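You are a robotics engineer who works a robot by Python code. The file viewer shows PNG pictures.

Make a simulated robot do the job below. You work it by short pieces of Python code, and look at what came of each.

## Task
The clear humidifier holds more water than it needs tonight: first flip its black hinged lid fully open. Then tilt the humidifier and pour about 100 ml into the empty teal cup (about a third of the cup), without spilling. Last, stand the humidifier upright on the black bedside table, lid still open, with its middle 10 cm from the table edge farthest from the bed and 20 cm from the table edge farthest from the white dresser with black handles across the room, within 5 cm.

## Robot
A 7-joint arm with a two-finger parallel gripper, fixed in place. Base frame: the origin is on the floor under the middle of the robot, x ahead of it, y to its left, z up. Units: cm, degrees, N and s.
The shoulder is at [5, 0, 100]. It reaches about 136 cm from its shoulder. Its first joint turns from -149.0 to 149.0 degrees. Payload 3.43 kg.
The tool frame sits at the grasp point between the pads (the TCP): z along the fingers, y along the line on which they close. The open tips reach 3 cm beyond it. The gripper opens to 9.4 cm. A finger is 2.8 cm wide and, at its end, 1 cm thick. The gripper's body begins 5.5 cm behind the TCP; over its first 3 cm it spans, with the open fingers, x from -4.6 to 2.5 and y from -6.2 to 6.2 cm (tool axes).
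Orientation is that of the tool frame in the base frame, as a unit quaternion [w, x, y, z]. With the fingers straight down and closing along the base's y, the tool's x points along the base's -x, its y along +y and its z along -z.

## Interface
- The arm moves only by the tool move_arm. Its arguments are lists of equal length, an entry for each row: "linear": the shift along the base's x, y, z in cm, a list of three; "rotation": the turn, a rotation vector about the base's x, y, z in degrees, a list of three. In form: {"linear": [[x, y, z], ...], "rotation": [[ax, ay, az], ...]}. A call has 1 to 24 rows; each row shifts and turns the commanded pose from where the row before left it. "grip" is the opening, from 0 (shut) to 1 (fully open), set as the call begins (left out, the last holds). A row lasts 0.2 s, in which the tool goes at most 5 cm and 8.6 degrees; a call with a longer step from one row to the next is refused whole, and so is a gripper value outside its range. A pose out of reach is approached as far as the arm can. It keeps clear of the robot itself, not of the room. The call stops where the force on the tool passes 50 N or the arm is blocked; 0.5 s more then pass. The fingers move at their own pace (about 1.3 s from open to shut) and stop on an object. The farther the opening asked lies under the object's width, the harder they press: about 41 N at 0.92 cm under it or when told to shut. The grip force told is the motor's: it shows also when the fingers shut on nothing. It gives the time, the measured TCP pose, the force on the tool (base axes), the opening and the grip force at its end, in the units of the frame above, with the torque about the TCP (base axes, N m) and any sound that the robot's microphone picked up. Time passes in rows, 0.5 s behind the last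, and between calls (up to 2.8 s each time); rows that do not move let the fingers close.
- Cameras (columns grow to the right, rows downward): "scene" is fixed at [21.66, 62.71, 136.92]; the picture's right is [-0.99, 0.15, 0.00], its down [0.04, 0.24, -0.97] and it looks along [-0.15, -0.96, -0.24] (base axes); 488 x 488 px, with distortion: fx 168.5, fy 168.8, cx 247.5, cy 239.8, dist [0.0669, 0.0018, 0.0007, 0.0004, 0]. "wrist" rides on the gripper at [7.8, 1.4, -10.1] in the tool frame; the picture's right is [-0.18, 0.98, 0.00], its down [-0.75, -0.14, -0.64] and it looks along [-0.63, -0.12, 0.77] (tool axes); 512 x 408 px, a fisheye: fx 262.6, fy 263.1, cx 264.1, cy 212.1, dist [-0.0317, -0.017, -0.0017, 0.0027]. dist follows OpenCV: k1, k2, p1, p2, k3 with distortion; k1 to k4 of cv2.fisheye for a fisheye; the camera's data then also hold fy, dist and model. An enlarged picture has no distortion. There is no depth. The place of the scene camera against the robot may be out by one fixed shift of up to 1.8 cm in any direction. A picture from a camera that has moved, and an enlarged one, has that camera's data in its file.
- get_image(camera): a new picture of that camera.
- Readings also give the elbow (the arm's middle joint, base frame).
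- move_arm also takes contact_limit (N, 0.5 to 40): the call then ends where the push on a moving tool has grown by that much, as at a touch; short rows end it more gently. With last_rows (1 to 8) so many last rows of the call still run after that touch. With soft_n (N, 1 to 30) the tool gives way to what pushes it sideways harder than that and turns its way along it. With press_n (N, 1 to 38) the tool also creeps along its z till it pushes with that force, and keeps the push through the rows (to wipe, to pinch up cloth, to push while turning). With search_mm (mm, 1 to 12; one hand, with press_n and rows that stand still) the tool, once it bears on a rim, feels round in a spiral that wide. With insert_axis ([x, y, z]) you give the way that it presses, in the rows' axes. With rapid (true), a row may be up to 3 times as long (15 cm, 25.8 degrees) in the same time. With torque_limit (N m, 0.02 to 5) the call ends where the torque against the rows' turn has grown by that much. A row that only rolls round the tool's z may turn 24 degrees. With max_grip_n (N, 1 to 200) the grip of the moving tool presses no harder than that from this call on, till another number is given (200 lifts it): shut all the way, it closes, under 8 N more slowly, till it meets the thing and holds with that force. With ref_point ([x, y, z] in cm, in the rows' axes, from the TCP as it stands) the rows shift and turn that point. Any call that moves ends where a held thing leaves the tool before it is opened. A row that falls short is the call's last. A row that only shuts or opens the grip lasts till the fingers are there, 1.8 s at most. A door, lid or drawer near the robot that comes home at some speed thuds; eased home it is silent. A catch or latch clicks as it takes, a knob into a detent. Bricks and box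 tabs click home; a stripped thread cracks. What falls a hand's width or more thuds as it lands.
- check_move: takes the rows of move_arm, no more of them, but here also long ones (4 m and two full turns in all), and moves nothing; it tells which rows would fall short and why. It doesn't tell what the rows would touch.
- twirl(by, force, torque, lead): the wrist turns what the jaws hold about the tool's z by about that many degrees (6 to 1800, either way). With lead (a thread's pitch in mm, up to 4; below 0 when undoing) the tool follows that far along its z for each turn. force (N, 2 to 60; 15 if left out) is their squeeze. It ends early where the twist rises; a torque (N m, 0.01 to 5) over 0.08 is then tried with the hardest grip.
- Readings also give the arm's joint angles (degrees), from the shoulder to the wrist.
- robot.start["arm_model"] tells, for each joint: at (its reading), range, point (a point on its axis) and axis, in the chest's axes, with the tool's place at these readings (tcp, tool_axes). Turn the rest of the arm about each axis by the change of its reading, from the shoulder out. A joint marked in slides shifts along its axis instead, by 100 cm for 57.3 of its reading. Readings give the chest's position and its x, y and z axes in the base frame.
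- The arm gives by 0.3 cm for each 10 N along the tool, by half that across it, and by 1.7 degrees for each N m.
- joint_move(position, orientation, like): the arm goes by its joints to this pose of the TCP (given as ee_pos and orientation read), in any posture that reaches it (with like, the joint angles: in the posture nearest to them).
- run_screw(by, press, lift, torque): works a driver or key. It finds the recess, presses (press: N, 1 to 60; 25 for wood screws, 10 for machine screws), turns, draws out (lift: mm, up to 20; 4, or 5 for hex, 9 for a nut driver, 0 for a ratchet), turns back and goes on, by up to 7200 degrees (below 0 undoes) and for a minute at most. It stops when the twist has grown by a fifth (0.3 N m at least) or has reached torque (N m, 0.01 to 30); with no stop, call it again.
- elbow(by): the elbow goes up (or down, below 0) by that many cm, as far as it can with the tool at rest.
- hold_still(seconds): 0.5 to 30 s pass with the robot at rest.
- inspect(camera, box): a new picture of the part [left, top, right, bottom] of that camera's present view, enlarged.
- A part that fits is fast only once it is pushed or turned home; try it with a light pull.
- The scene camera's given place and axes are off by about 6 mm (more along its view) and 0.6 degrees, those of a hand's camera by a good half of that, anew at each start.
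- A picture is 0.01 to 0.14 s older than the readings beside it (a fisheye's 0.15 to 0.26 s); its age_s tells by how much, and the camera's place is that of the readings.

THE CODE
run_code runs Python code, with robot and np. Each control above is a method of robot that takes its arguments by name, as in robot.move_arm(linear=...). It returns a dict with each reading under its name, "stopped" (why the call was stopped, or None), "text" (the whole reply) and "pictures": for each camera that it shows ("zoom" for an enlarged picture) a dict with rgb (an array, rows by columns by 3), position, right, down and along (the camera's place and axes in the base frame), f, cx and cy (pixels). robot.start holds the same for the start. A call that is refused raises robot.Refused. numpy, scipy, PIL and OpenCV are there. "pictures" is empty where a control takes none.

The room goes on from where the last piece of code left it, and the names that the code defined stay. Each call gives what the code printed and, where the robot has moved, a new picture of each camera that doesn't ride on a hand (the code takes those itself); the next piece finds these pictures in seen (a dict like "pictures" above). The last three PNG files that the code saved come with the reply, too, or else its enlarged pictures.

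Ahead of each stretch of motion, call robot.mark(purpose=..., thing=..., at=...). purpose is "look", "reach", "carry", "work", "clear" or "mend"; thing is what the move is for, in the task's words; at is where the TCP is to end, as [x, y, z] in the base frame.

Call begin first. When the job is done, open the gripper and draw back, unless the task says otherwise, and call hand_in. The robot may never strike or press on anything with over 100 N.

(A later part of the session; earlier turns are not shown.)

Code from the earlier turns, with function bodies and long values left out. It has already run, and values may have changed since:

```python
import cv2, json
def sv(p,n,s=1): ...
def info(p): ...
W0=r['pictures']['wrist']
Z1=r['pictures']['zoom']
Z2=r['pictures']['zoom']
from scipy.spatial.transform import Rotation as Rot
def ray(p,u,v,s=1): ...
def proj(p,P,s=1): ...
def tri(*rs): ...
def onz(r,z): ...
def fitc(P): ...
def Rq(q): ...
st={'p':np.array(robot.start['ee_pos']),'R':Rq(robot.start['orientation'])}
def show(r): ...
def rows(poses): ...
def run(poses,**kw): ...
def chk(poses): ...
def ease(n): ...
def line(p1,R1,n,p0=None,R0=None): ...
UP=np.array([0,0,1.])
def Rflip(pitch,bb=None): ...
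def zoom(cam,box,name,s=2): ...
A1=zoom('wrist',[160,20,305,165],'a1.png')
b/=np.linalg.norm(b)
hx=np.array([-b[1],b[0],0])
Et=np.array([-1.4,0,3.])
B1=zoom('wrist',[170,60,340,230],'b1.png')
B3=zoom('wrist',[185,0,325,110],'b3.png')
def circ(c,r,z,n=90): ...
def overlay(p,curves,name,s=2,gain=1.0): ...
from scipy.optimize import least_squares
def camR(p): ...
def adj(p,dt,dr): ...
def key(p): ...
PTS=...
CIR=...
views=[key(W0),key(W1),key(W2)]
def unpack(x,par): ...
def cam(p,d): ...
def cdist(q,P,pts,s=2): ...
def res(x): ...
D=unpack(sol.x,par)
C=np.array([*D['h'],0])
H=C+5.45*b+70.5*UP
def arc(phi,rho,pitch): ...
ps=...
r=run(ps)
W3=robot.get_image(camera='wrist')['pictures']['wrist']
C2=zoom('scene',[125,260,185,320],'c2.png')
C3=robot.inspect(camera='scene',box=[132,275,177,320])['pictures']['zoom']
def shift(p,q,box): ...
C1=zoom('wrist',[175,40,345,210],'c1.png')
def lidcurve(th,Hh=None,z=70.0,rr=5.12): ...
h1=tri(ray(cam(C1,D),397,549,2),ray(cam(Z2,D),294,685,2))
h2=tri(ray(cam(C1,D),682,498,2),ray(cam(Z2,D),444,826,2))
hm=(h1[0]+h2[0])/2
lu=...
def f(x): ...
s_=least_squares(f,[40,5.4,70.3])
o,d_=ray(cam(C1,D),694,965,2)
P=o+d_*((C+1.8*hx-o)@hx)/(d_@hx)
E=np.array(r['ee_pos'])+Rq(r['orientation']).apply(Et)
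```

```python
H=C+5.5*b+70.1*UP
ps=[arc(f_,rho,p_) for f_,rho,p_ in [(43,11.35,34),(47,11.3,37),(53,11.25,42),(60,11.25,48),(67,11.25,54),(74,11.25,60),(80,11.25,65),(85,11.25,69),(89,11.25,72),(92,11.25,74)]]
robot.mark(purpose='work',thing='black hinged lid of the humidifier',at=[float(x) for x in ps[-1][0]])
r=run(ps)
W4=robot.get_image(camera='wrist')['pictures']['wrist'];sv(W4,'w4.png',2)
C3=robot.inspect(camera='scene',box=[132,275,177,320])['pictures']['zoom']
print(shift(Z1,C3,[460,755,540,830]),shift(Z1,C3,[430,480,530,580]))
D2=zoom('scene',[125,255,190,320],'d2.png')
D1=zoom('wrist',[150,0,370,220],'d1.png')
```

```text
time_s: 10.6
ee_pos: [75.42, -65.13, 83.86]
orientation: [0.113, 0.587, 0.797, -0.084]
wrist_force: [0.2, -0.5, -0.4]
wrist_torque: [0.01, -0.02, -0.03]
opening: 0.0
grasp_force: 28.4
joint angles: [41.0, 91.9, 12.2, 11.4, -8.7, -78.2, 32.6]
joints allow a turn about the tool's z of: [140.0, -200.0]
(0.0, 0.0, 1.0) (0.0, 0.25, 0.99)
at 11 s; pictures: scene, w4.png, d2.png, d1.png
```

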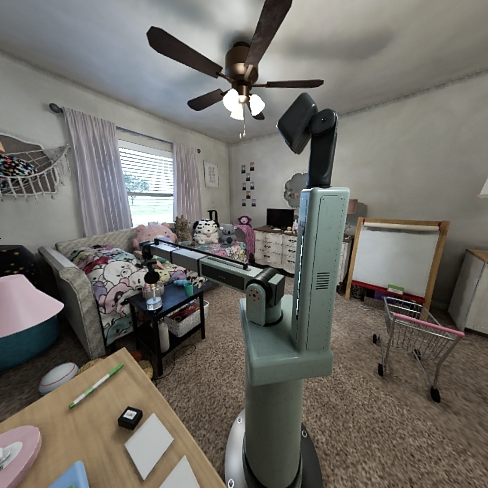

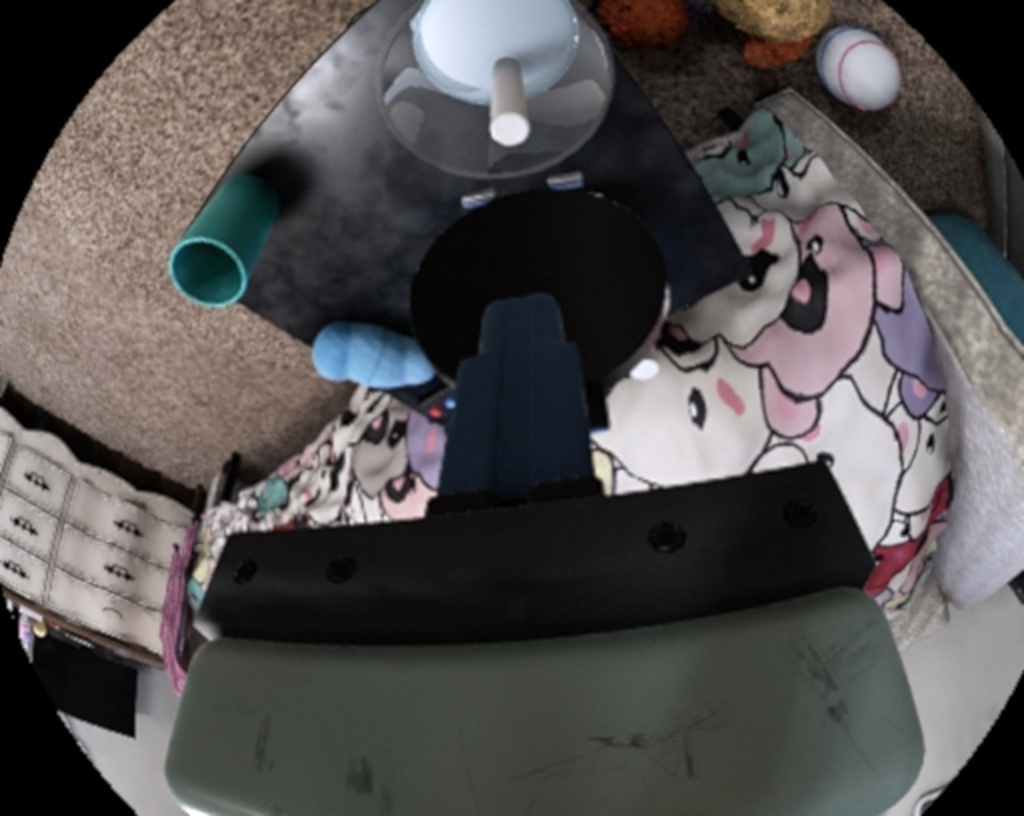

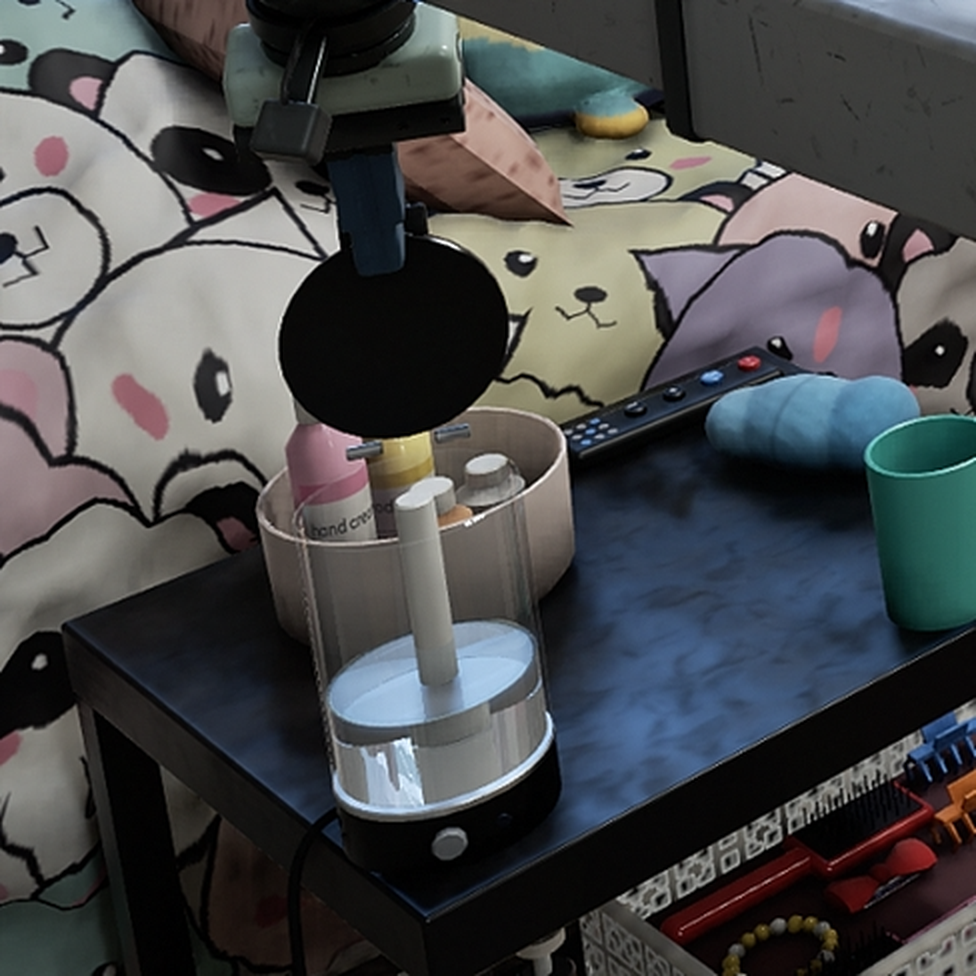

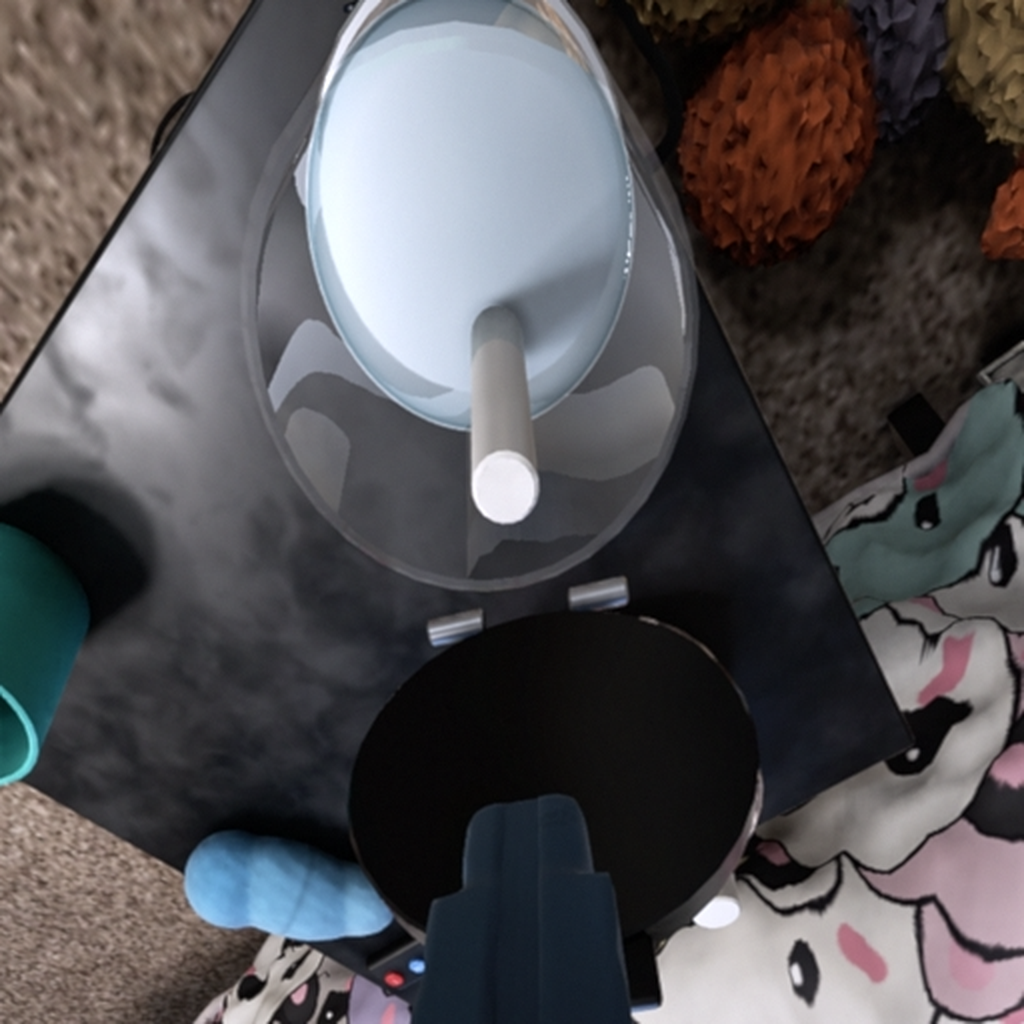

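```python
D3=zoom('wrist',[75,82,150,157],'d3.png')
views+= [key(W3),key(W4)]
par=dict(D);par['v3']=np.zeros(6);par['v4']=np.zeros(6)
PTS['h1']=[(C1,397,549),(Z2,294,685),(D1,430,633),(D2,468,429)]
PTS['h2']=[(C1,682,498),(Z2,444,826),(D1,626,592),(D2,348,453)]
PTS['wick']=[(C1,502,368),(B1,617,588),(D1,505,487),(D2,413,500)]
PTS['red']+=[(C1,219,449),(D1,394,980)]
for n in('h1','h2','wick'): par[n]=tri(*[ray(p,u,v,2) for p,u,v in PTS[n]])[0]
rimD=[(241,290),(247,370),(275,452),(320,520),(390,572),(470,591),(550,578),(620,528),(668,455),(694,370),(697,280)]
watD=[(306,200),(318,290),(355,368),(420,420),(460,430),(560,403),(610,330),(634,220),(620,115),(580,35),(350,45),(320,110)]
CIR+=[('h','zo','ro',D1,rimD),('h','zw','rw',D1,watD),('h','zo','ro',C1,[(137,420),(160,357),(238,295),(330,257),(420,234),(831,315),(160,460)])]
par['zo']=np.array([69.9]);par['ro']=np.array([5.])
sol=least_squares(res,np.concatenate(list(par.values())),loss='soft_l1');D=unpack(sol.x,par)
print(sol.cost,np.abs(sol.fun).max(),len(sol.fun))
print({k:v.round(2).tolist() for k,v in D.items()})
C=np.array([*D['h'],0]);hm=(D['h1']+D['h2'])/2;print((hm-C)@b,(hm-C)@hx,hm[2],np.degrees(np.arctan2(*(D['h2']-D['h1'])[[1,0]])))
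Hh=C+((hm-C)@b)*b+hm[2]*UP
lu=[(349,800),(365,735),(410,677),(480,631),(570,612),(640,620),(700,660),(745,720),(757,785),(735,850),(690,905),(365,865),(400,915)]
def lidang(p,lu,Hh):
    s_=least_squares(lambda x:cdist(cam(p,D),lidcurve(x[0],Hh+x[1]*UP)+x[2]*hx,lu),[95,0,0]);print(s_.x,s_.fun)
lidang(D1,lu,Hh)
o,d_=ray(cam(D1,D),658,1003,2);P=o+d_*((C+1.9*hx-o)@hx)/(d_@hx);print(P,(P-C)@b)
E=np.array(r['ee_pos'])+Rq(r['orientation']).apply(Et);print('E',E,(E-C)@b,(E-C)@hx)
```

```text
61.12844977587816 3.511933263339452 341
{'wt': [0.02, 0.21, -0.08], 'wr': [0.29, 0.11, -0.04], 'st': [-0.45, 1.35, 0.04], 'sr': [-0.11, 0.0, 0.03], 'h': [74.38, -61.57], 'c': [53.12, -78.36], 'zl': [71.29], 'rl': [5.13], 'zr': [69.95], 'zw': [60.12], 'rw': [4.72], 'zg': [55.37], 'rg': [5.02], 'zc': [61.85], 'rc': [3.58], 'zt': [51.86], 'rb': [3.17], 'A': [72.92, -53.31, 51.82], 'B': [42.11, -83.98, 51.76], 'noz': [75.34, -64.5, 71.34], 'btn': [72.72, -56.47, 53.63], 'tab1': [74.08, -54.86, 70.86], 'tab2': [70.46, -55.95, 70.97], 'red': [70.8, -107.51, 53.86], 'blue': [72.48, -104.77, 54.38], 'ycap': [85.35, -86.96, 63.83], 'pcap': [87.08, -82.27, 67.4], 'v0': [-0.0, -0.01, 0.0, -0.01, -0.03, 0.05], 'v1': [-0.04, -0.01, -0.05, 0.18, 0.24, -0.04], 'v2': [0.02, 0.0, 0.03, 0.03, -0.06, 0.02], 'v3': [-0.01, 0.05, 0.0, -0.15, -0.0, -0.03], 'v4': [0.05, -0.01, 0.01, 0.0, 0.01, 0.0], 'h1': [73.53, -67.73, 70.1], 'h2': [78.79, -65.98, 70.18], 'wick': [75.4, -64.59, 68.11], 'zo': [69.8], 'ro': [4.98]}
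5.5740953547424015 0.1437417599011752 70.13825689371072 18.32467498481355
[102.06   0.06   0.17] [ 0.22 -1.89 -2.1  -4.25 -4.27 -5.1   3.51  3.39 -0.13  0.1  -1.08  4.17
  1.82]
[ 77.39 -64.87  84.51] 4.0368669672360005
E [ 76.06 -67.21  81.37] 5.8875977547935845 -0.05630565892273429
at 11 s; pictures: d3.png
```

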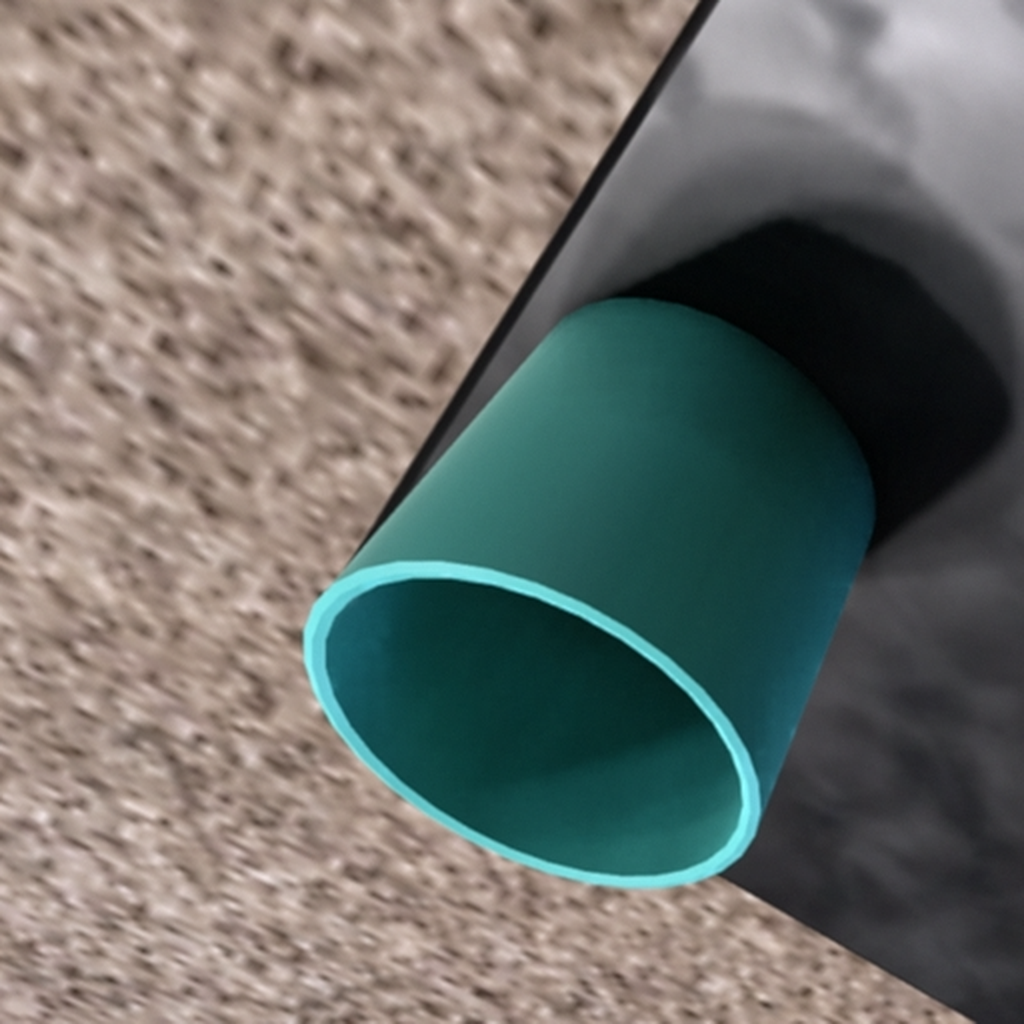

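```python
E1=zoom('wrist',[195,80,345,230],'e1.png')
E2=zoom('scene',[136,262,166,292],'e2.png')
b=np.array([np.sin(np.radians(18.1)),-np.cos(np.radians(18.1)),0]);hx=np.array([-b[1],b[0],0]);H=C+5.57*b+70.14*UP
def tabc(th):
    P=np.array([C-6.5*b+s*1.9*hx+z*UP for s in(-1,1) for z in (70.35,70.95)]);return H+Rot.from_rotvec(hx*np.radians(th)).apply(P-H)
overlay(cam(E1,D),[lidcurve(105),lidcurve(105,z=71.3),tabc(105),tabc(100),tabc(92)],'o1.png',gain=2)
overlay(cam(E2,D),[lidcurve(105),lidcurve(105,z=71.3),tabc(105),tabc(100),tabc(92)],'o2.png',gain=2)
```

```text
at 11 s; pictures: e2.png, o1.png, o2.png
```

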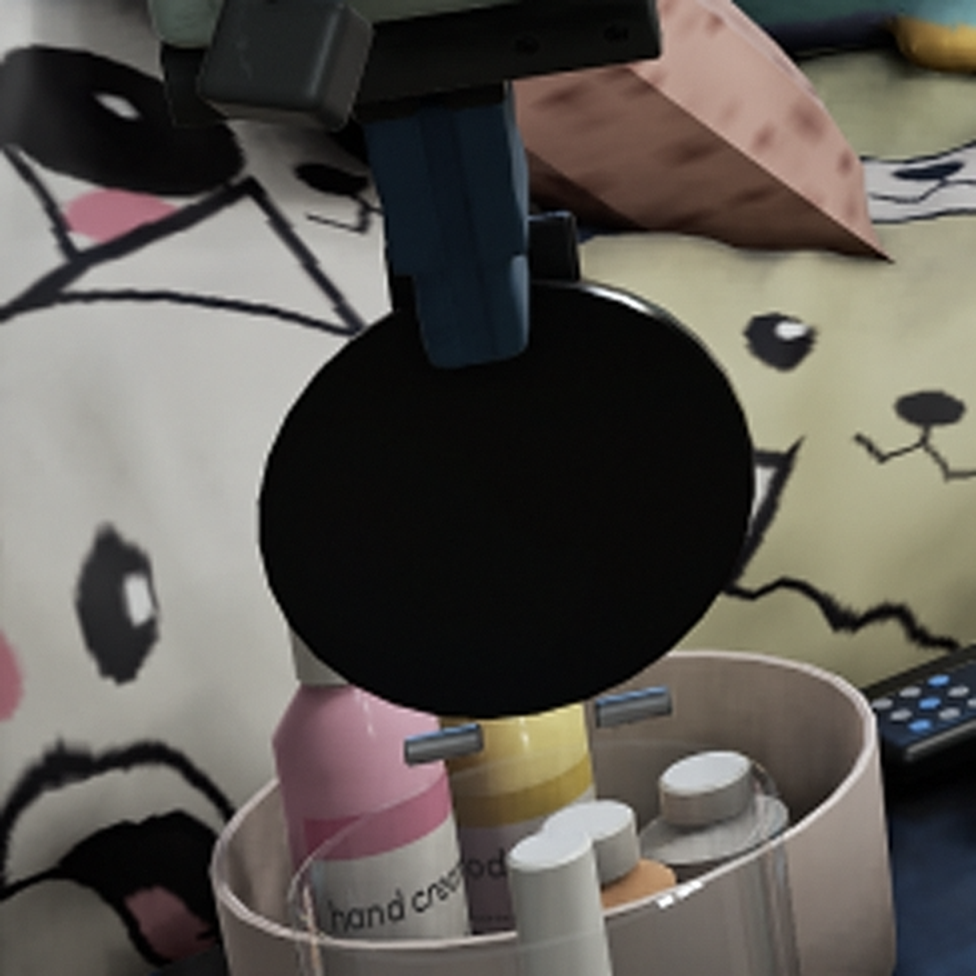

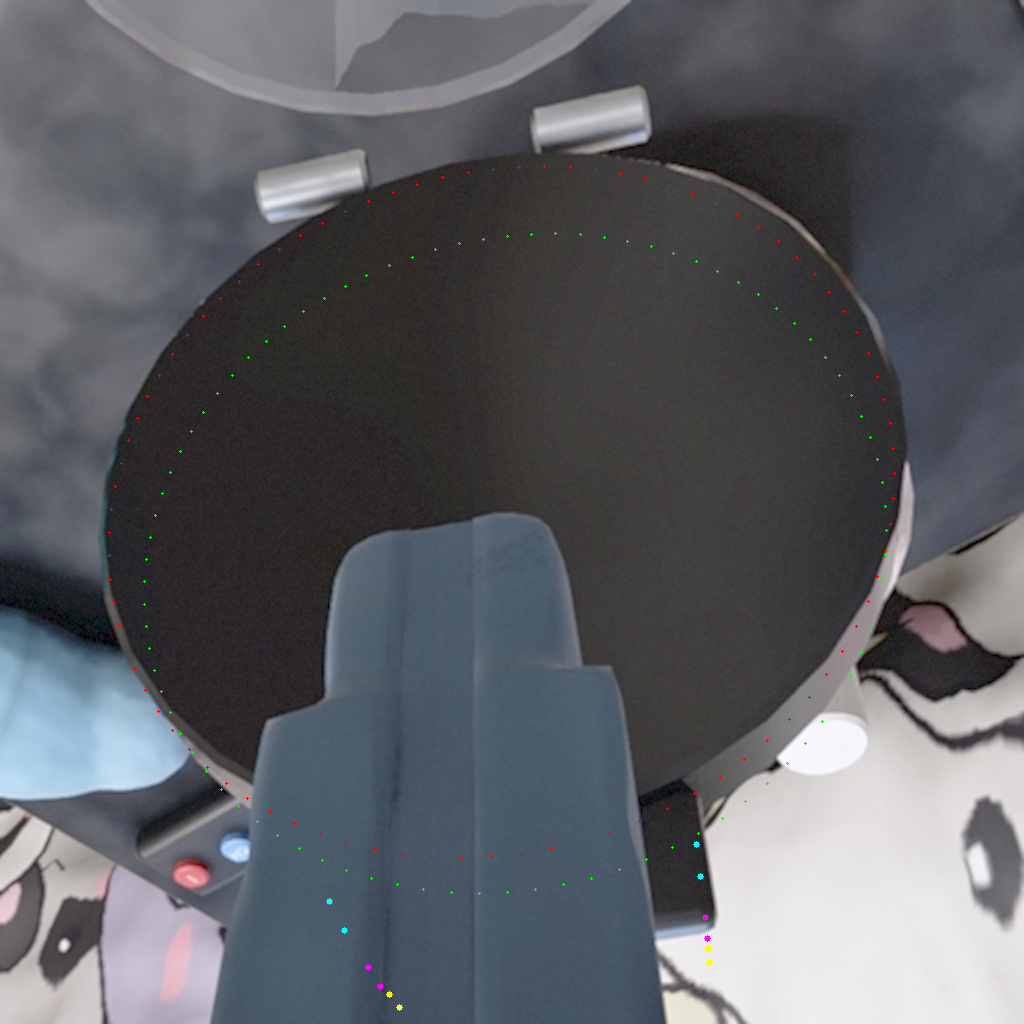

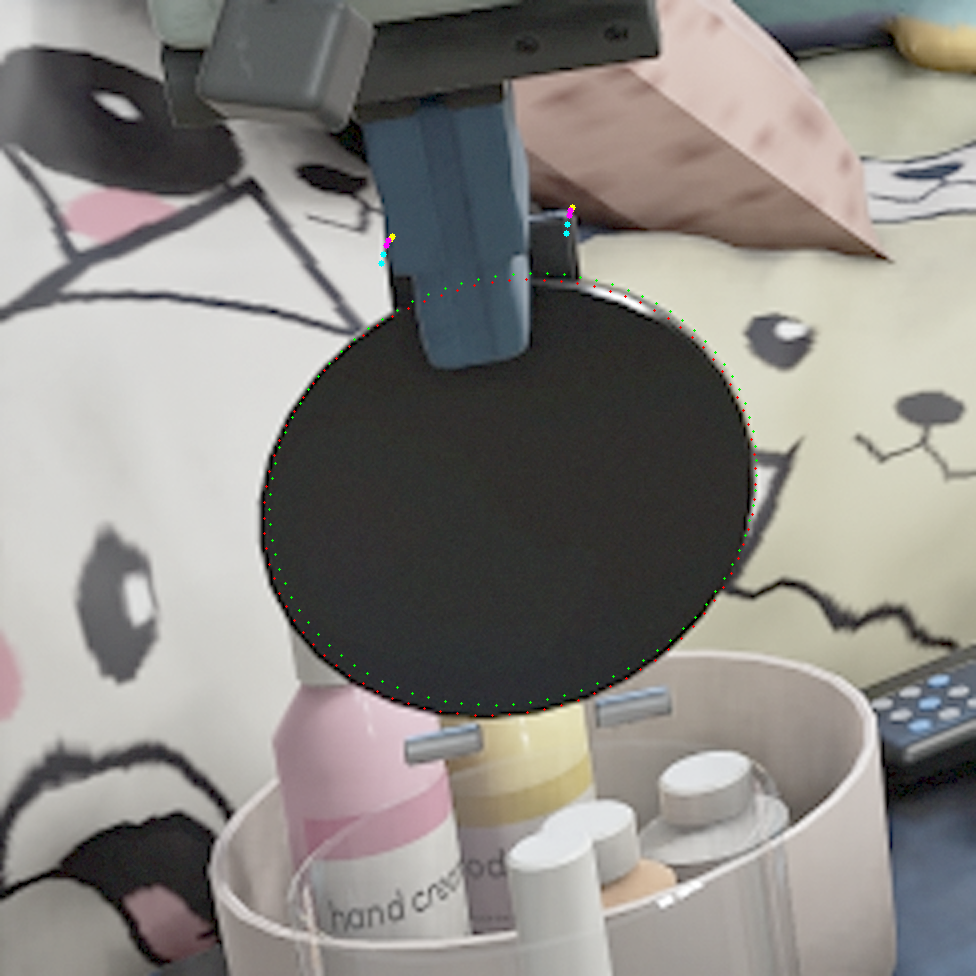

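```python
print('cord root',tri(ray(cam(A1,D),697,532,2),ray(cam(Z2,D),783,583,2),ray(cam(B3,D),808,115,2),ray(cam(Z1,D),334,748,2)))
w=cam(W0,D)
for p in [(466,177),(490,152),(535,134),(600,150),(660,192),(720,245),(770,300),(790,268),(570,497)]: print(p,onz(ray(w,*p,2),0.3))
print('socket',[onz(ray(w,812,353,2),z) for z in (20,25,30)])
print('duck',[onz(ray(w,*p,2),10) for p in [(488,210),(490,345),(425,283)]])
# volume model
xs,ys=np.meshgrid(np.linspace(-5,5,401),np.linspace(-5,5,401));dA=(10/400)**2
al=20
def Vol(t,h=14.4,ri=4.73,head=0):
    m=(xs**2+ys**2<ri**2)
    t=np.radians(t);return (np.clip(h+head/np.cos(t)-(ri-xs)*np.tan(t),0,h)*m).sum()*dA
for t in range(60,82,2): print(t,round(Vol(t)),round(Vol(t,14.1)),round(Vol(t,head=0.2)))
print('V0',np.pi*4.73**2*(60.1-55.4),np.pi*4.73**2*(60.1-55.7))
g=np.cos(np.radians(al))*hx-np.sin(np.radians(al))*b
Rg=Rot.from_matrix(np.c_[np.cross(g,-UP),g,-UP]);print(g,Rg.as_matrix())
Pg=C+4.75*g+66.8*UP
CUP=np.array([*D['c'],0]);ax=np.cross(UP,-g)
lipT=np.array([0,-9.48,-3.05])
def pour(t,lip):
    R=Rot.from_rotvec(ax*np.radians(t))*Rg;return (lip-R.apply(lipT),R)
chk([(Pg+9*UP,Rg),(Pg,Rg),(Pg+4*UP,Rg),pour(40,CUP+3*g+69*UP),pour(65,CUP+1.3*g+64*UP),pour(80,CUP+1.3*g+63.5*UP)])
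```

```text
cord root (array([ 79.65, -60.23,  53.4 ]), array([0.07, 0.57, 0.32, 0.28]))
(466, 177) [ 76.63 -51.22   0.3 ]
(490, 152) [ 72.1  -44.93   0.3 ]
(535, 134) [ 69.92 -34.81   0.3 ]
(600, 150) [ 75.67 -21.77   0.3 ]
(660, 192) [87.01 -9.68  0.3 ]
(720, 245) [101.58   4.08   0.3 ]
(770, 300) [118.09  18.07   0.3 ]
(790, 268) [109.33  23.55   0.3 ]
(570, 497) [179.57 -43.17   0.3 ]
socket [array([122.32,  21.62,  20.  ]), array([118.72,  18.69,  25.  ]), array([115.12,  15.76,  30.  ])]
duck [array([ 82.69, -46.94,  10.  ]), array([114.44, -53.6 ,  10.  ]), array([ 96.02, -64.05,  10.  ])]
60 440 421 467
62 400 382 426
64 360 343 386
66 321 306 346
68 283 270 308
70 247 235 271
72 212 201 235
74 178 170 200
76 147 140 168
78 117 112 137
80 90 85 108
V0 330.34672991364596 309.2607684297959
[0.79 0.62 0.  ] [[-0.62  0.79  0.  ]
 [ 0.79  0.62  0.  ]
 [ 0.    0.   -1.  ]]
every row is in reach
at 11 s; pictures: scene
```

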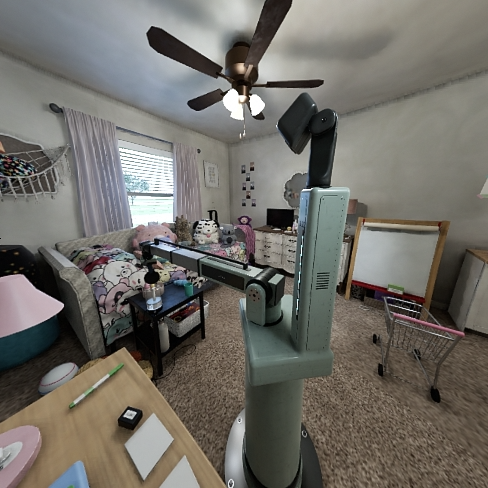

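```python
def bez(ctrl,R1,n,rfrac=1.0):
    from math import comb
    c=[st['p']]+[np.array(x,float) for x in ctrl];k=len(c)-1;rv=(R1*st['R'].inv()).as_rotvec();o=[]
    for s in ease(n):
        u=min(1,s/rfrac);u=u if rfrac==1 else np.sin(u*np.pi/2)
        o.append((sum(comb(k,i)*s**i*(1-s)**(k-i)*c[i] for i in range(k+1)),Rot.from_rotvec(rv*u)*st['R']))
    return o
ps=bez([Pg+17*UP+0.5*b,Pg+13*UP,Pg+8*UP,Pg],Rg,13,0.7)
print(np.array([p-Pg for p,_ in ps]))
robot.mark(purpose='reach',thing='clear humidifier',at=[float(x) for x in Pg])
r=run(ps,grip=0.36)
W5=robot.get_image(camera='wrist')['pictures']['wrist']
overlay(cam(W5,D),[circ(C,4.98,69.85),lidcurve(100),circ(C,4.72,60.12),circ(CUP,3.58,61.85)],'o1.png',gain=1.3)
F2=zoom('scene',[125,255,190,320],'f2.png')
F1=zoom('wrist',[70,80,330,300],'f1.png')
```

```text
[[-2.39 -5.91 17.02]
 [-1.89 -4.81 16.89]
 [-1.33 -3.55 16.52]
 [-0.82 -2.37 15.79]
 [-0.45 -1.42 14.65]
 [-0.2  -0.76 13.1 ]
 [-0.07 -0.35 11.2 ]
 [-0.02 -0.13  9.03]
 [-0.   -0.04  6.72]
 [ 0.   -0.01  4.43]
 [ 0.   -0.    2.37]
 [ 0.   -0.    0.78]
 [ 0.    0.   -0.  ]]
time_s: 13.7
ee_pos: [78.02, -58.49, 66.76]
orientation: [0.001, 0.439, 0.899, 0.001]
wrist_force: [0.1, -0.3, -0.3]
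wrist_torque: [0.01, 0.05, 0.02]
opening: 3.42
grasp_force: 0.1
joint angles: [38.7, 82.0, 13.1, 12.4, 0.1, -81.9, 13.4]
joints allow a turn about the tool's z of: [160.0, -180.0]
at 14 s; pictures: scene, o1.png, f2.png, f1.png
```

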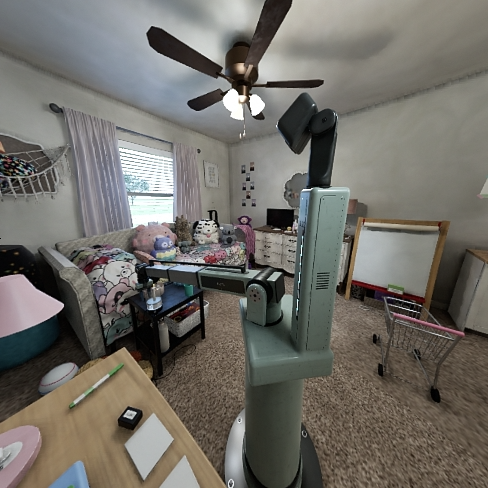

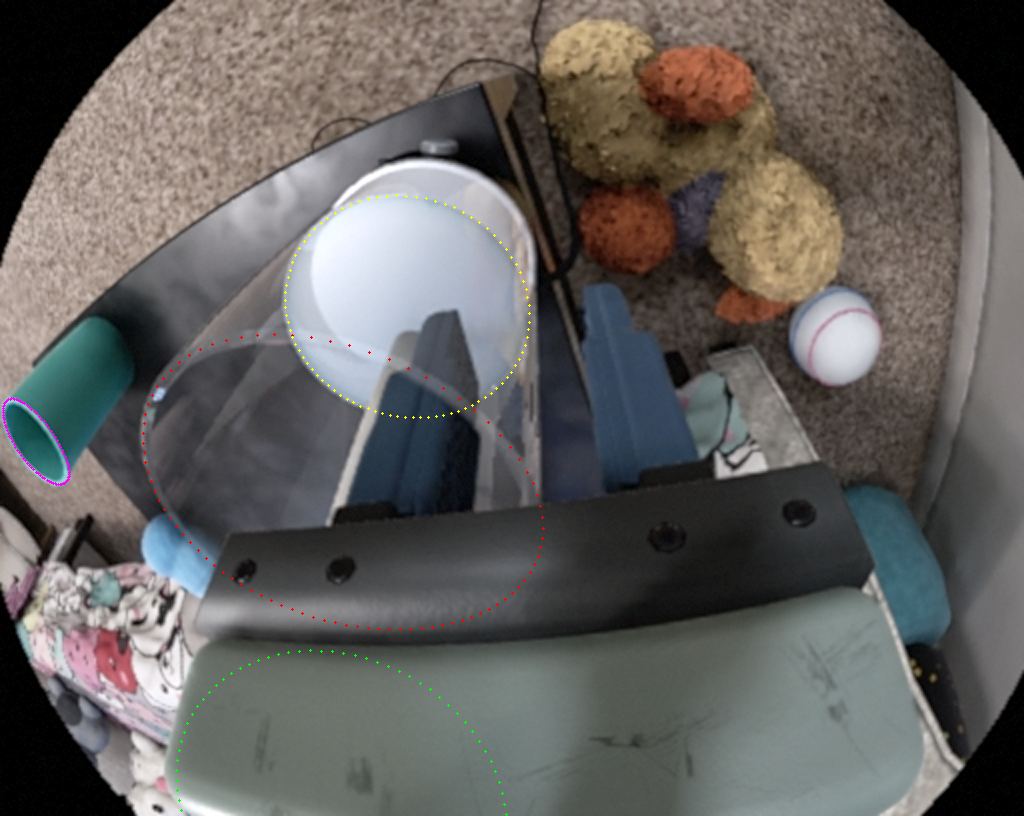

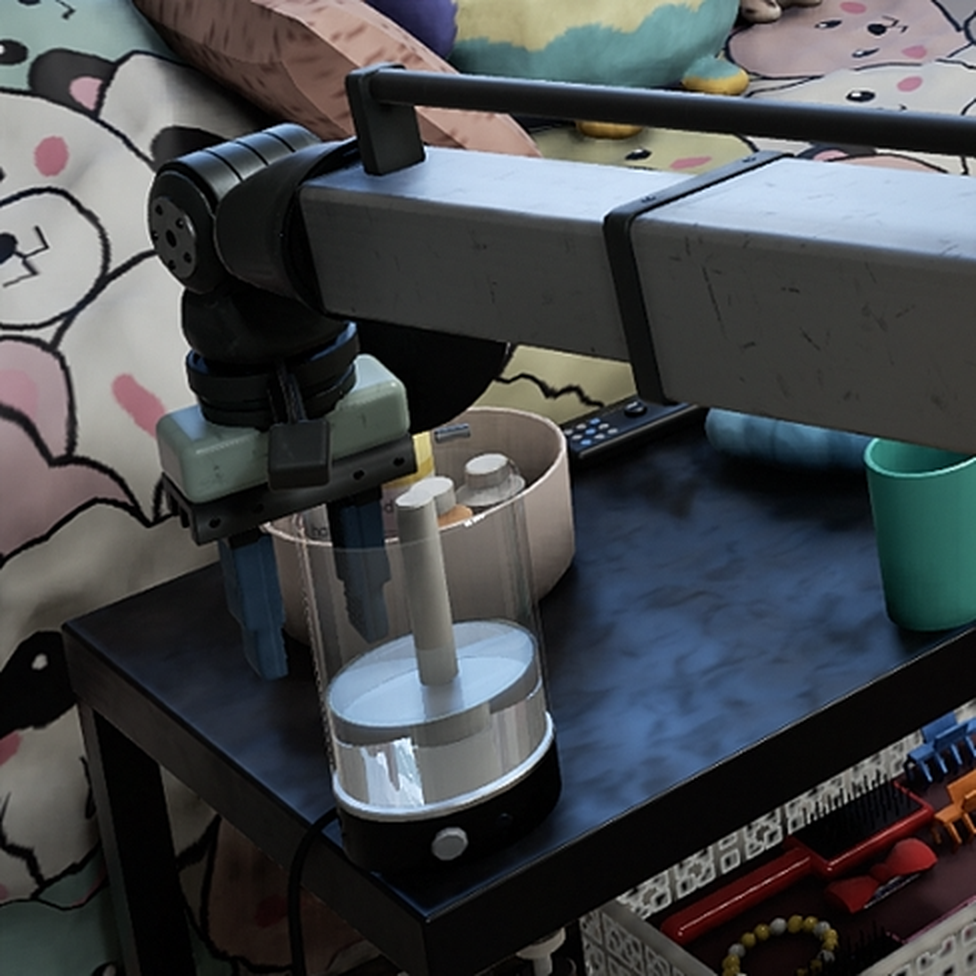

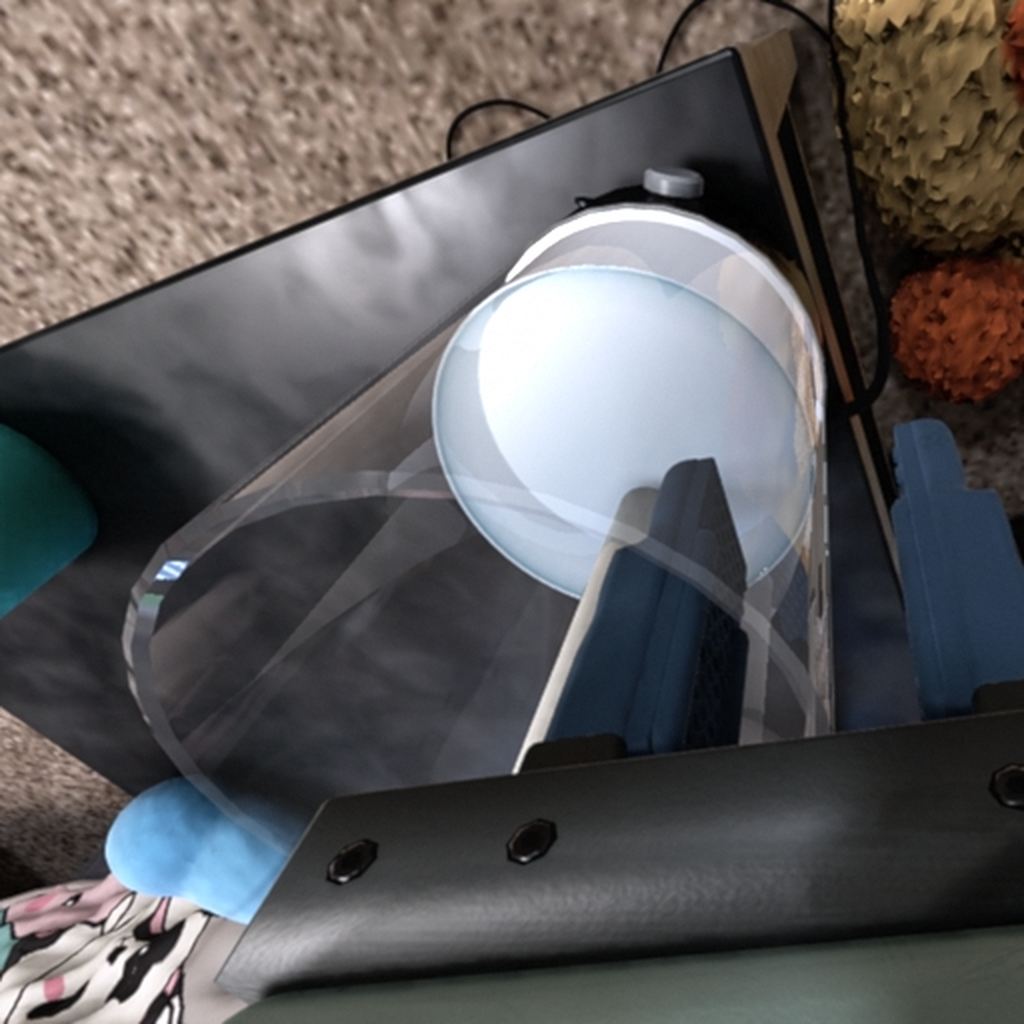

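```python
robot.mark(purpose='reach',thing='clear humidifier',at=[float(x) for x in Pg])
r=run([(Pg,Rg)],grip=0.0)
G0=robot.inspect(camera='wrist',box=[70,70,330,300])['pictures']['zoom'];rG0=r
if 0.02<r['opening']<1.2 or r['grasp_force']>20:
    P1=Pg+3*UP-1.0*g
    robot.mark(purpose='carry',thing='clear humidifier',at=[float(x) for x in P1])
    r=run(line(P1,Rg,5)+[(P1,Rg)]*4)
    G1=robot.inspect(camera='wrist',box=[70,70,330,300])['pictures']['zoom'];rG1=r
    sv(G0,'g0.png',2);sv(G1,'g1.png',2)
    G2=zoom('scene',[125,255,190,320],'g2.png')
```

```text
time_s: 14.6
ee_pos: [78.05, -58.59, 66.85]
orientation: [0.0, 0.439, 0.899, 0.0]
wrist_force: [-2.4, -1.3, 0.6]
mean force: [-0.45, -0.36, 0.19]
wrist_torque: [-0.07, 0.0, 0.02]
opening: 0.71
grasp_force: 40.7
joint angles: [38.7, 82.0, 13.1, 12.4, 0.0, -81.9, 13.4]
joints allow a turn about the tool's z of: [160.0, -180.0]
time_s: 16.5
ee_pos: [77.41, -59.02, 69.74]
orientation: [0.001, 0.439, 0.899, 0.002]
wrist_force: [-0.2, 0.5, -7.5]
mean force: [0.3, 0.09, -7.57]
wrist_torque: [0.29, -0.29, 0.02]
opening: 0.71
grasp_force: 41.3
joint angles: [39.3, 83.7, 12.9, 12.2, 0.2, -83.6, 12.8]
joints allow a turn about the tool's z of: [160.0, -180.0]
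at 17 s; pictures: scene, g0.png, g1.png, g2.png
```

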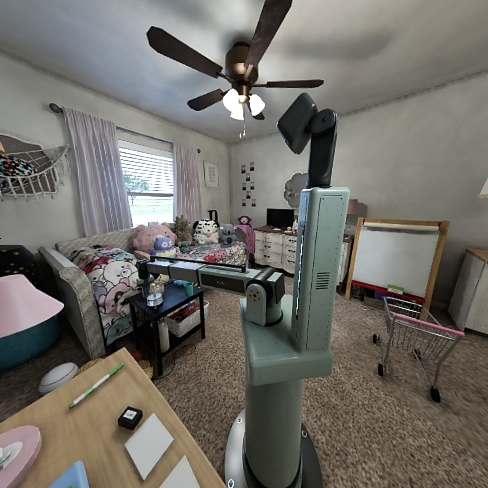

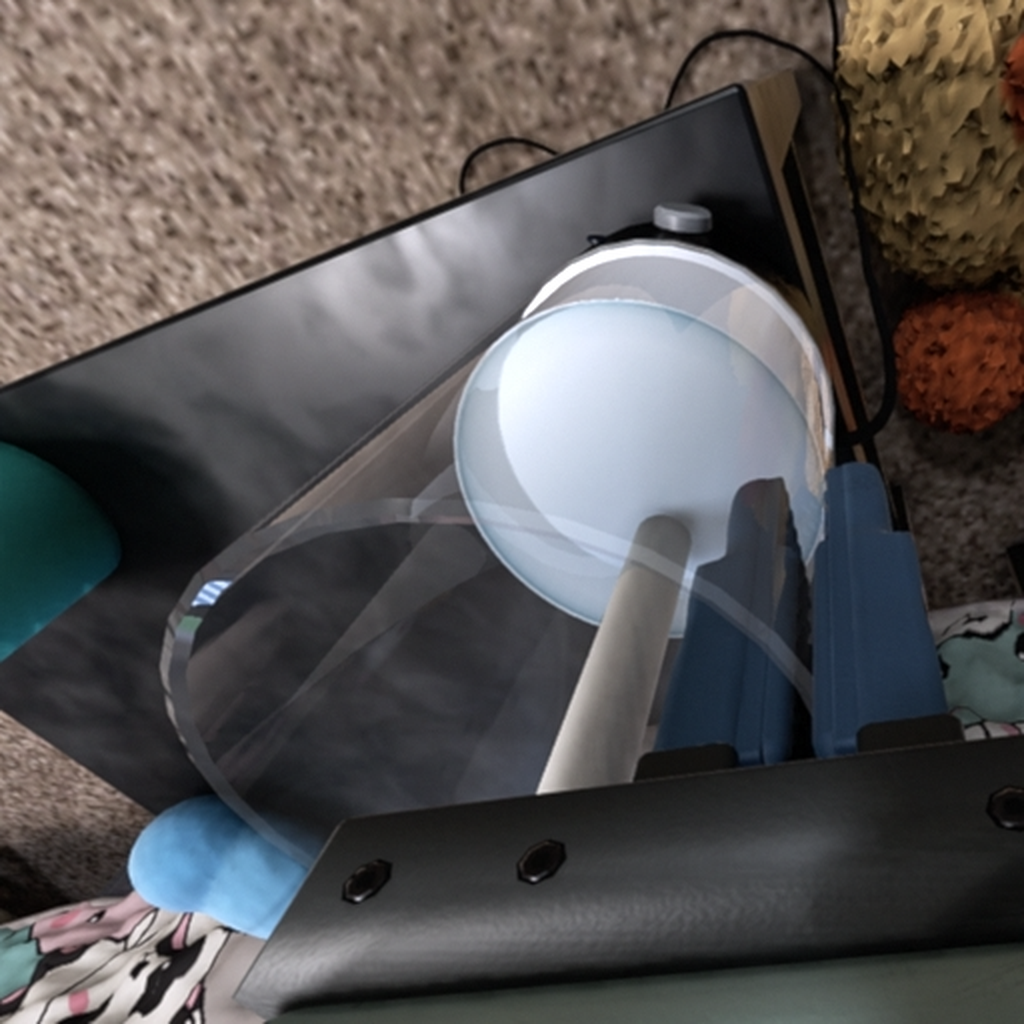

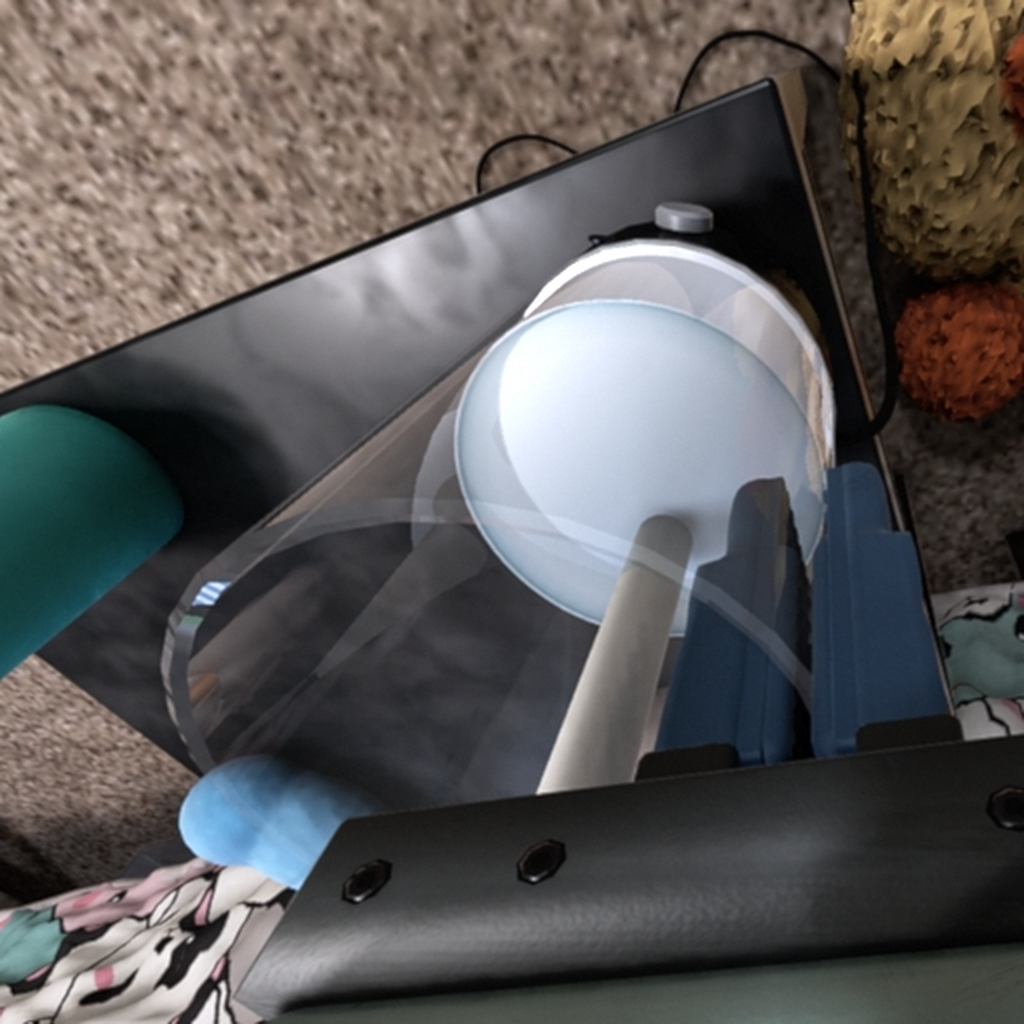

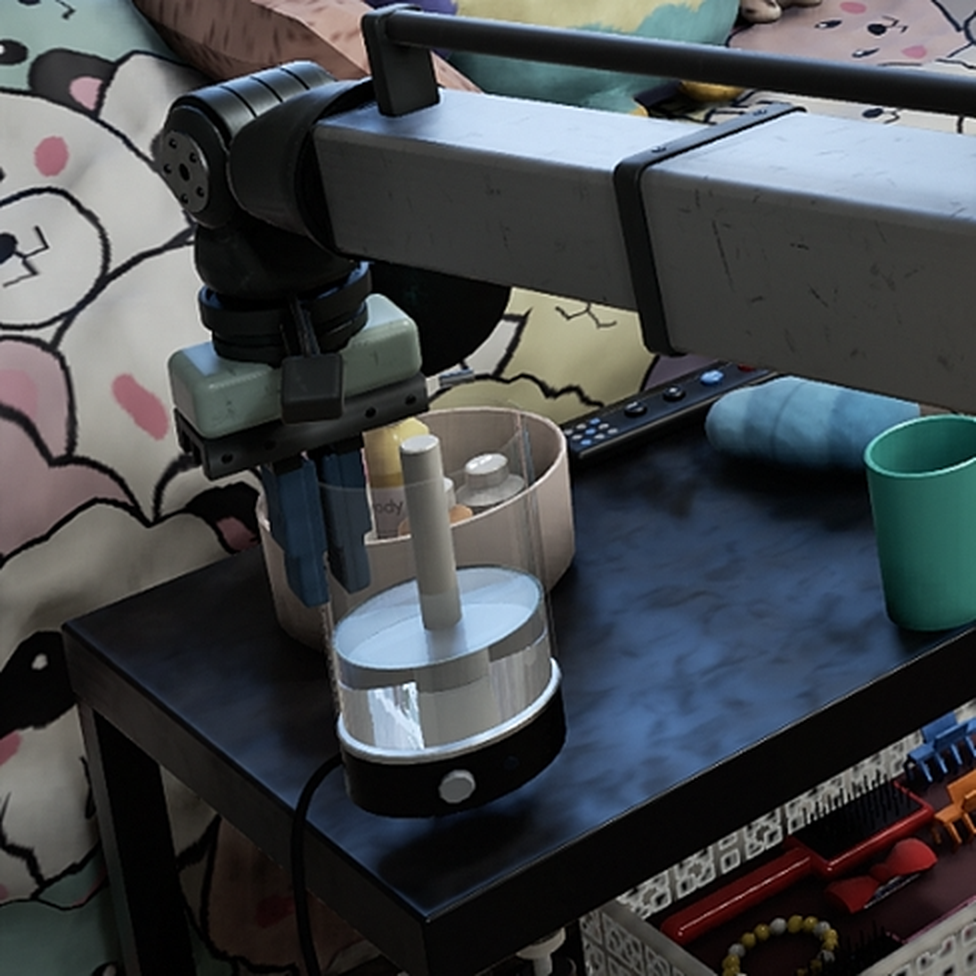

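```python
rimG=[(161,665),(168,620),(195,575),(250,537),(320,511),(400,498),(480,503),(560,521),(640,549),(720,595),(790,655),(168,715),(195,775)]
ringG=[(522,315),(545,281),(590,251),(650,238),(710,250),(770,287),(815,345),(833,410)]
def tankfit(p,rr,rim,ring):
    Pt,Rt=np.array(rr['ee_pos']),Rq(rr['orientation']);q=cam(p,D)
    def cur(x,rad,dz):
        return Pt+Rt.apply(x[:3]+Rot.from_rotvec(np.radians([x[3],x[4],0])).apply(circ([0,0],rad,dz,180)))
    s_=least_squares(lambda x:np.r_[cdist(q,cur(x,4.98,0),rim),cdist(q,cur(x,5.02,14.45),ring)],[0,-4.75,-3,0,0]);print(s_.x,s_.fun);return s_.x
xh=tankfit(G1,rG1,rimG,ringG)
lipT=xh[:3]+[0,-4.73,0];print(lipT)
BAS=np.array([83.3,-84.2,0])
def body(P,R):
    pts=[circ(xh[:2],5.05,xh[2]+dz,48) for dz in np.arange(0,18.1,0.25)]
    lid=[Rg.inv().apply(lidcurve(100,z=z,rr=q)-Pg) for z in(70,71.3) for q in (5.13,4,3)]
    return P+R.apply(np.vstack(pts)),P+R.apply(np.vstack(lid))
def clear(P,R):
    o=[]
    for X in body(P,R):
        dr=np.linalg.norm(X[:,:2]-CUP[:2],axis=1)-3.58;dz=X[:,2]-61.85
        o.append(np.where((dr<0)&(dz<0),np.maximum(dr,dz),np.hypot(np.maximum(dr,0),np.maximum(dz,0))).min())
    X=body(P,R)[0];return np.array(o+[X[:,2].min()-51.86,(np.linalg.norm(X[:,:2]-BAS[:2],axis=1)-8).min()])
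lip0=st['p']+st['R'].apply(lipT);lip1=CUP+1.9*g+65.2*UP
ps=[]
for s in ease(22):
    t=56*s;lip=lip0+(lip1-lip0)*s;lip[2]=lip0[2]+(lip1[2]-lip0[2])*s**2+2.0*np.sin(np.pi*s)
    ps.append(pour(t,lip));print(round(t,1),lip,clear(*ps[-1]))
for t,dg,z in [(62,1.6,64.2),(65,1.5,63.8),(68,1.5,63.6),(72,1.5,63.4)]: print(t,clear(*pour(t,CUP+dg*g+z*UP)))
```

```text
[-0.25 -4.66 -3.02 -0.06 -0.11] [ 2.17  0.75 -0.48  1.78  0.6  -2.79 -1.87  0.11 -0.2   1.57  1.18  0.65
 -3.88  1.21 -0.02 -0.04 -1.73 -0.87  0.3   0.44  0.45]
[-0.25 -9.39 -3.02]
0.6 [ 69.94 -65.37  72.88] [17.47 21.51  3.02 10.75]
1.8 [ 69.61 -65.63  73.01] [17.28 21.21  3.15 10.64]
3.5 [ 69.13 -66.    73.18] [17.   20.79  3.34 10.51]
5.7 [ 68.53 -66.46  73.37] [16.64 20.27  3.56 10.38]
8.2 [ 67.83 -66.99  73.54] [16.21 19.66  3.82 10.26]
11.0 [ 67.05 -67.6   73.68] [15.71 18.96  4.09 10.14]
14.1 [ 66.2  -68.25  73.76] [15.15 18.19  4.36 10.07]
17.4 [ 65.29 -68.96  73.74] [14.5  17.34  4.61 10.07]
20.8 [ 64.33 -69.69  73.6 ] [13.77 16.4   4.81 10.08]
24.4 [ 63.35 -70.45  73.33] [12.95 15.37  4.95 10.09]
28.0 [ 62.36 -71.21  72.91] [12.03 14.27  5.01 10.1 ]
31.6 [ 61.36 -71.98  72.35] [11.01 13.09  4.99 10.11]
35.2 [ 60.38 -72.74  71.66] [ 9.91 11.87  4.9  10.12]
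38.6 [ 59.42 -73.47  70.86] [ 8.74 10.61  4.73 10.13]
41.9 [ 58.51 -74.18  69.98] [ 7.53  9.37  4.51 10.14]
45.0 [ 57.66 -74.83  69.06] [ 6.32  8.16  4.25 10.15]
47.8 [ 56.88 -75.44  68.15] [ 5.15  7.03  3.97 10.16]
50.3 [ 56.18 -75.97  67.29] [ 4.06  6.01  3.7  10.17]
52.5 [ 55.58 -76.43  66.52] [ 3.11  5.14  3.45 10.18]
54.2 [ 55.1  -76.8   65.88] [ 2.34  4.45  3.24 10.18]
55.4 [ 54.77 -77.06  65.42] [ 1.78  3.98  3.08 10.19]
56.0 [ 54.61 -77.18  65.2 ] [ 1.52  3.77  3.01 10.19]
62 [ 0.84  2.62  3.61 10.19]
65 [ 0.57  2.08  4.05 10.19]
68 [ 0.53  1.72  4.7  10.19]
72 [ 0.52  1.33  5.68 10.19]
at 17 s; pictures: none, as the robot has not moved
```

```python
robot.mark(purpose='carry',thing='clear humidifier',at=[float(x) for x in ps[-1][0]])
r=run(ps+[ps[-1]]*2)
def state(r):
    Pt,Rt=np.array(r['ee_pos']),Rq(r['orientation']);lip=Pt+Rt.apply(lipT);z=Rt.apply([0,0,1])
    print('tilt',round(np.degrees(np.arccos(-z[2])),2),'lip g/side/z',np.array([(lip-CUP)@g,(lip-CUP)@ax,lip[2]]),'clear',clear(Pt,Rt));return Pt,Rt
def tankcurves(Pt,Rt): return [Pt+Rt.apply(circ(xh[:2],4.98,xh[2])),Pt+Rt.apply(circ(xh[:2],5.02,xh[2]+14.45))]
Pt,Rt=state(r);rH=r
W6=robot.get_image(camera='wrist')['pictures']['wrist']
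overlay(cam(W6,D),tankcurves(Pt,Rt)+[circ(CUP,3.58,61.85)],'o1.png',gain=1.3)
H1=zoom('wrist',[70,70,330,300],'h1.png')
H2=zoom('scene',[140,255,205,320],'h2.png')
```

```text
time_s: 21.4
ee_pos: [60.61, -72.23, 71.28]
orientation: [0.204, 0.386, 0.796, 0.42]
wrist_force: [-0.3, -0.1, -7.8]
mean force: [0.16, 0.29, -8.17]
wrist_torque: [-0.13, 0.3, 0.01]
opening: 0.71
grasp_force: 41.2
joint angles: [62.7, 79.4, 13.1, 12.4, 54.3, -93.0, -15.0]
joints allow a turn about the tool's z of: [180.0, -150.0]
tilt 55.65 lip g/side/z [ 1.89  0.08 65.23] clear [ 1.53  3.86  2.96 10.16]
at 22 s; pictures: scene, o1.png, h1.png, h2.png
```

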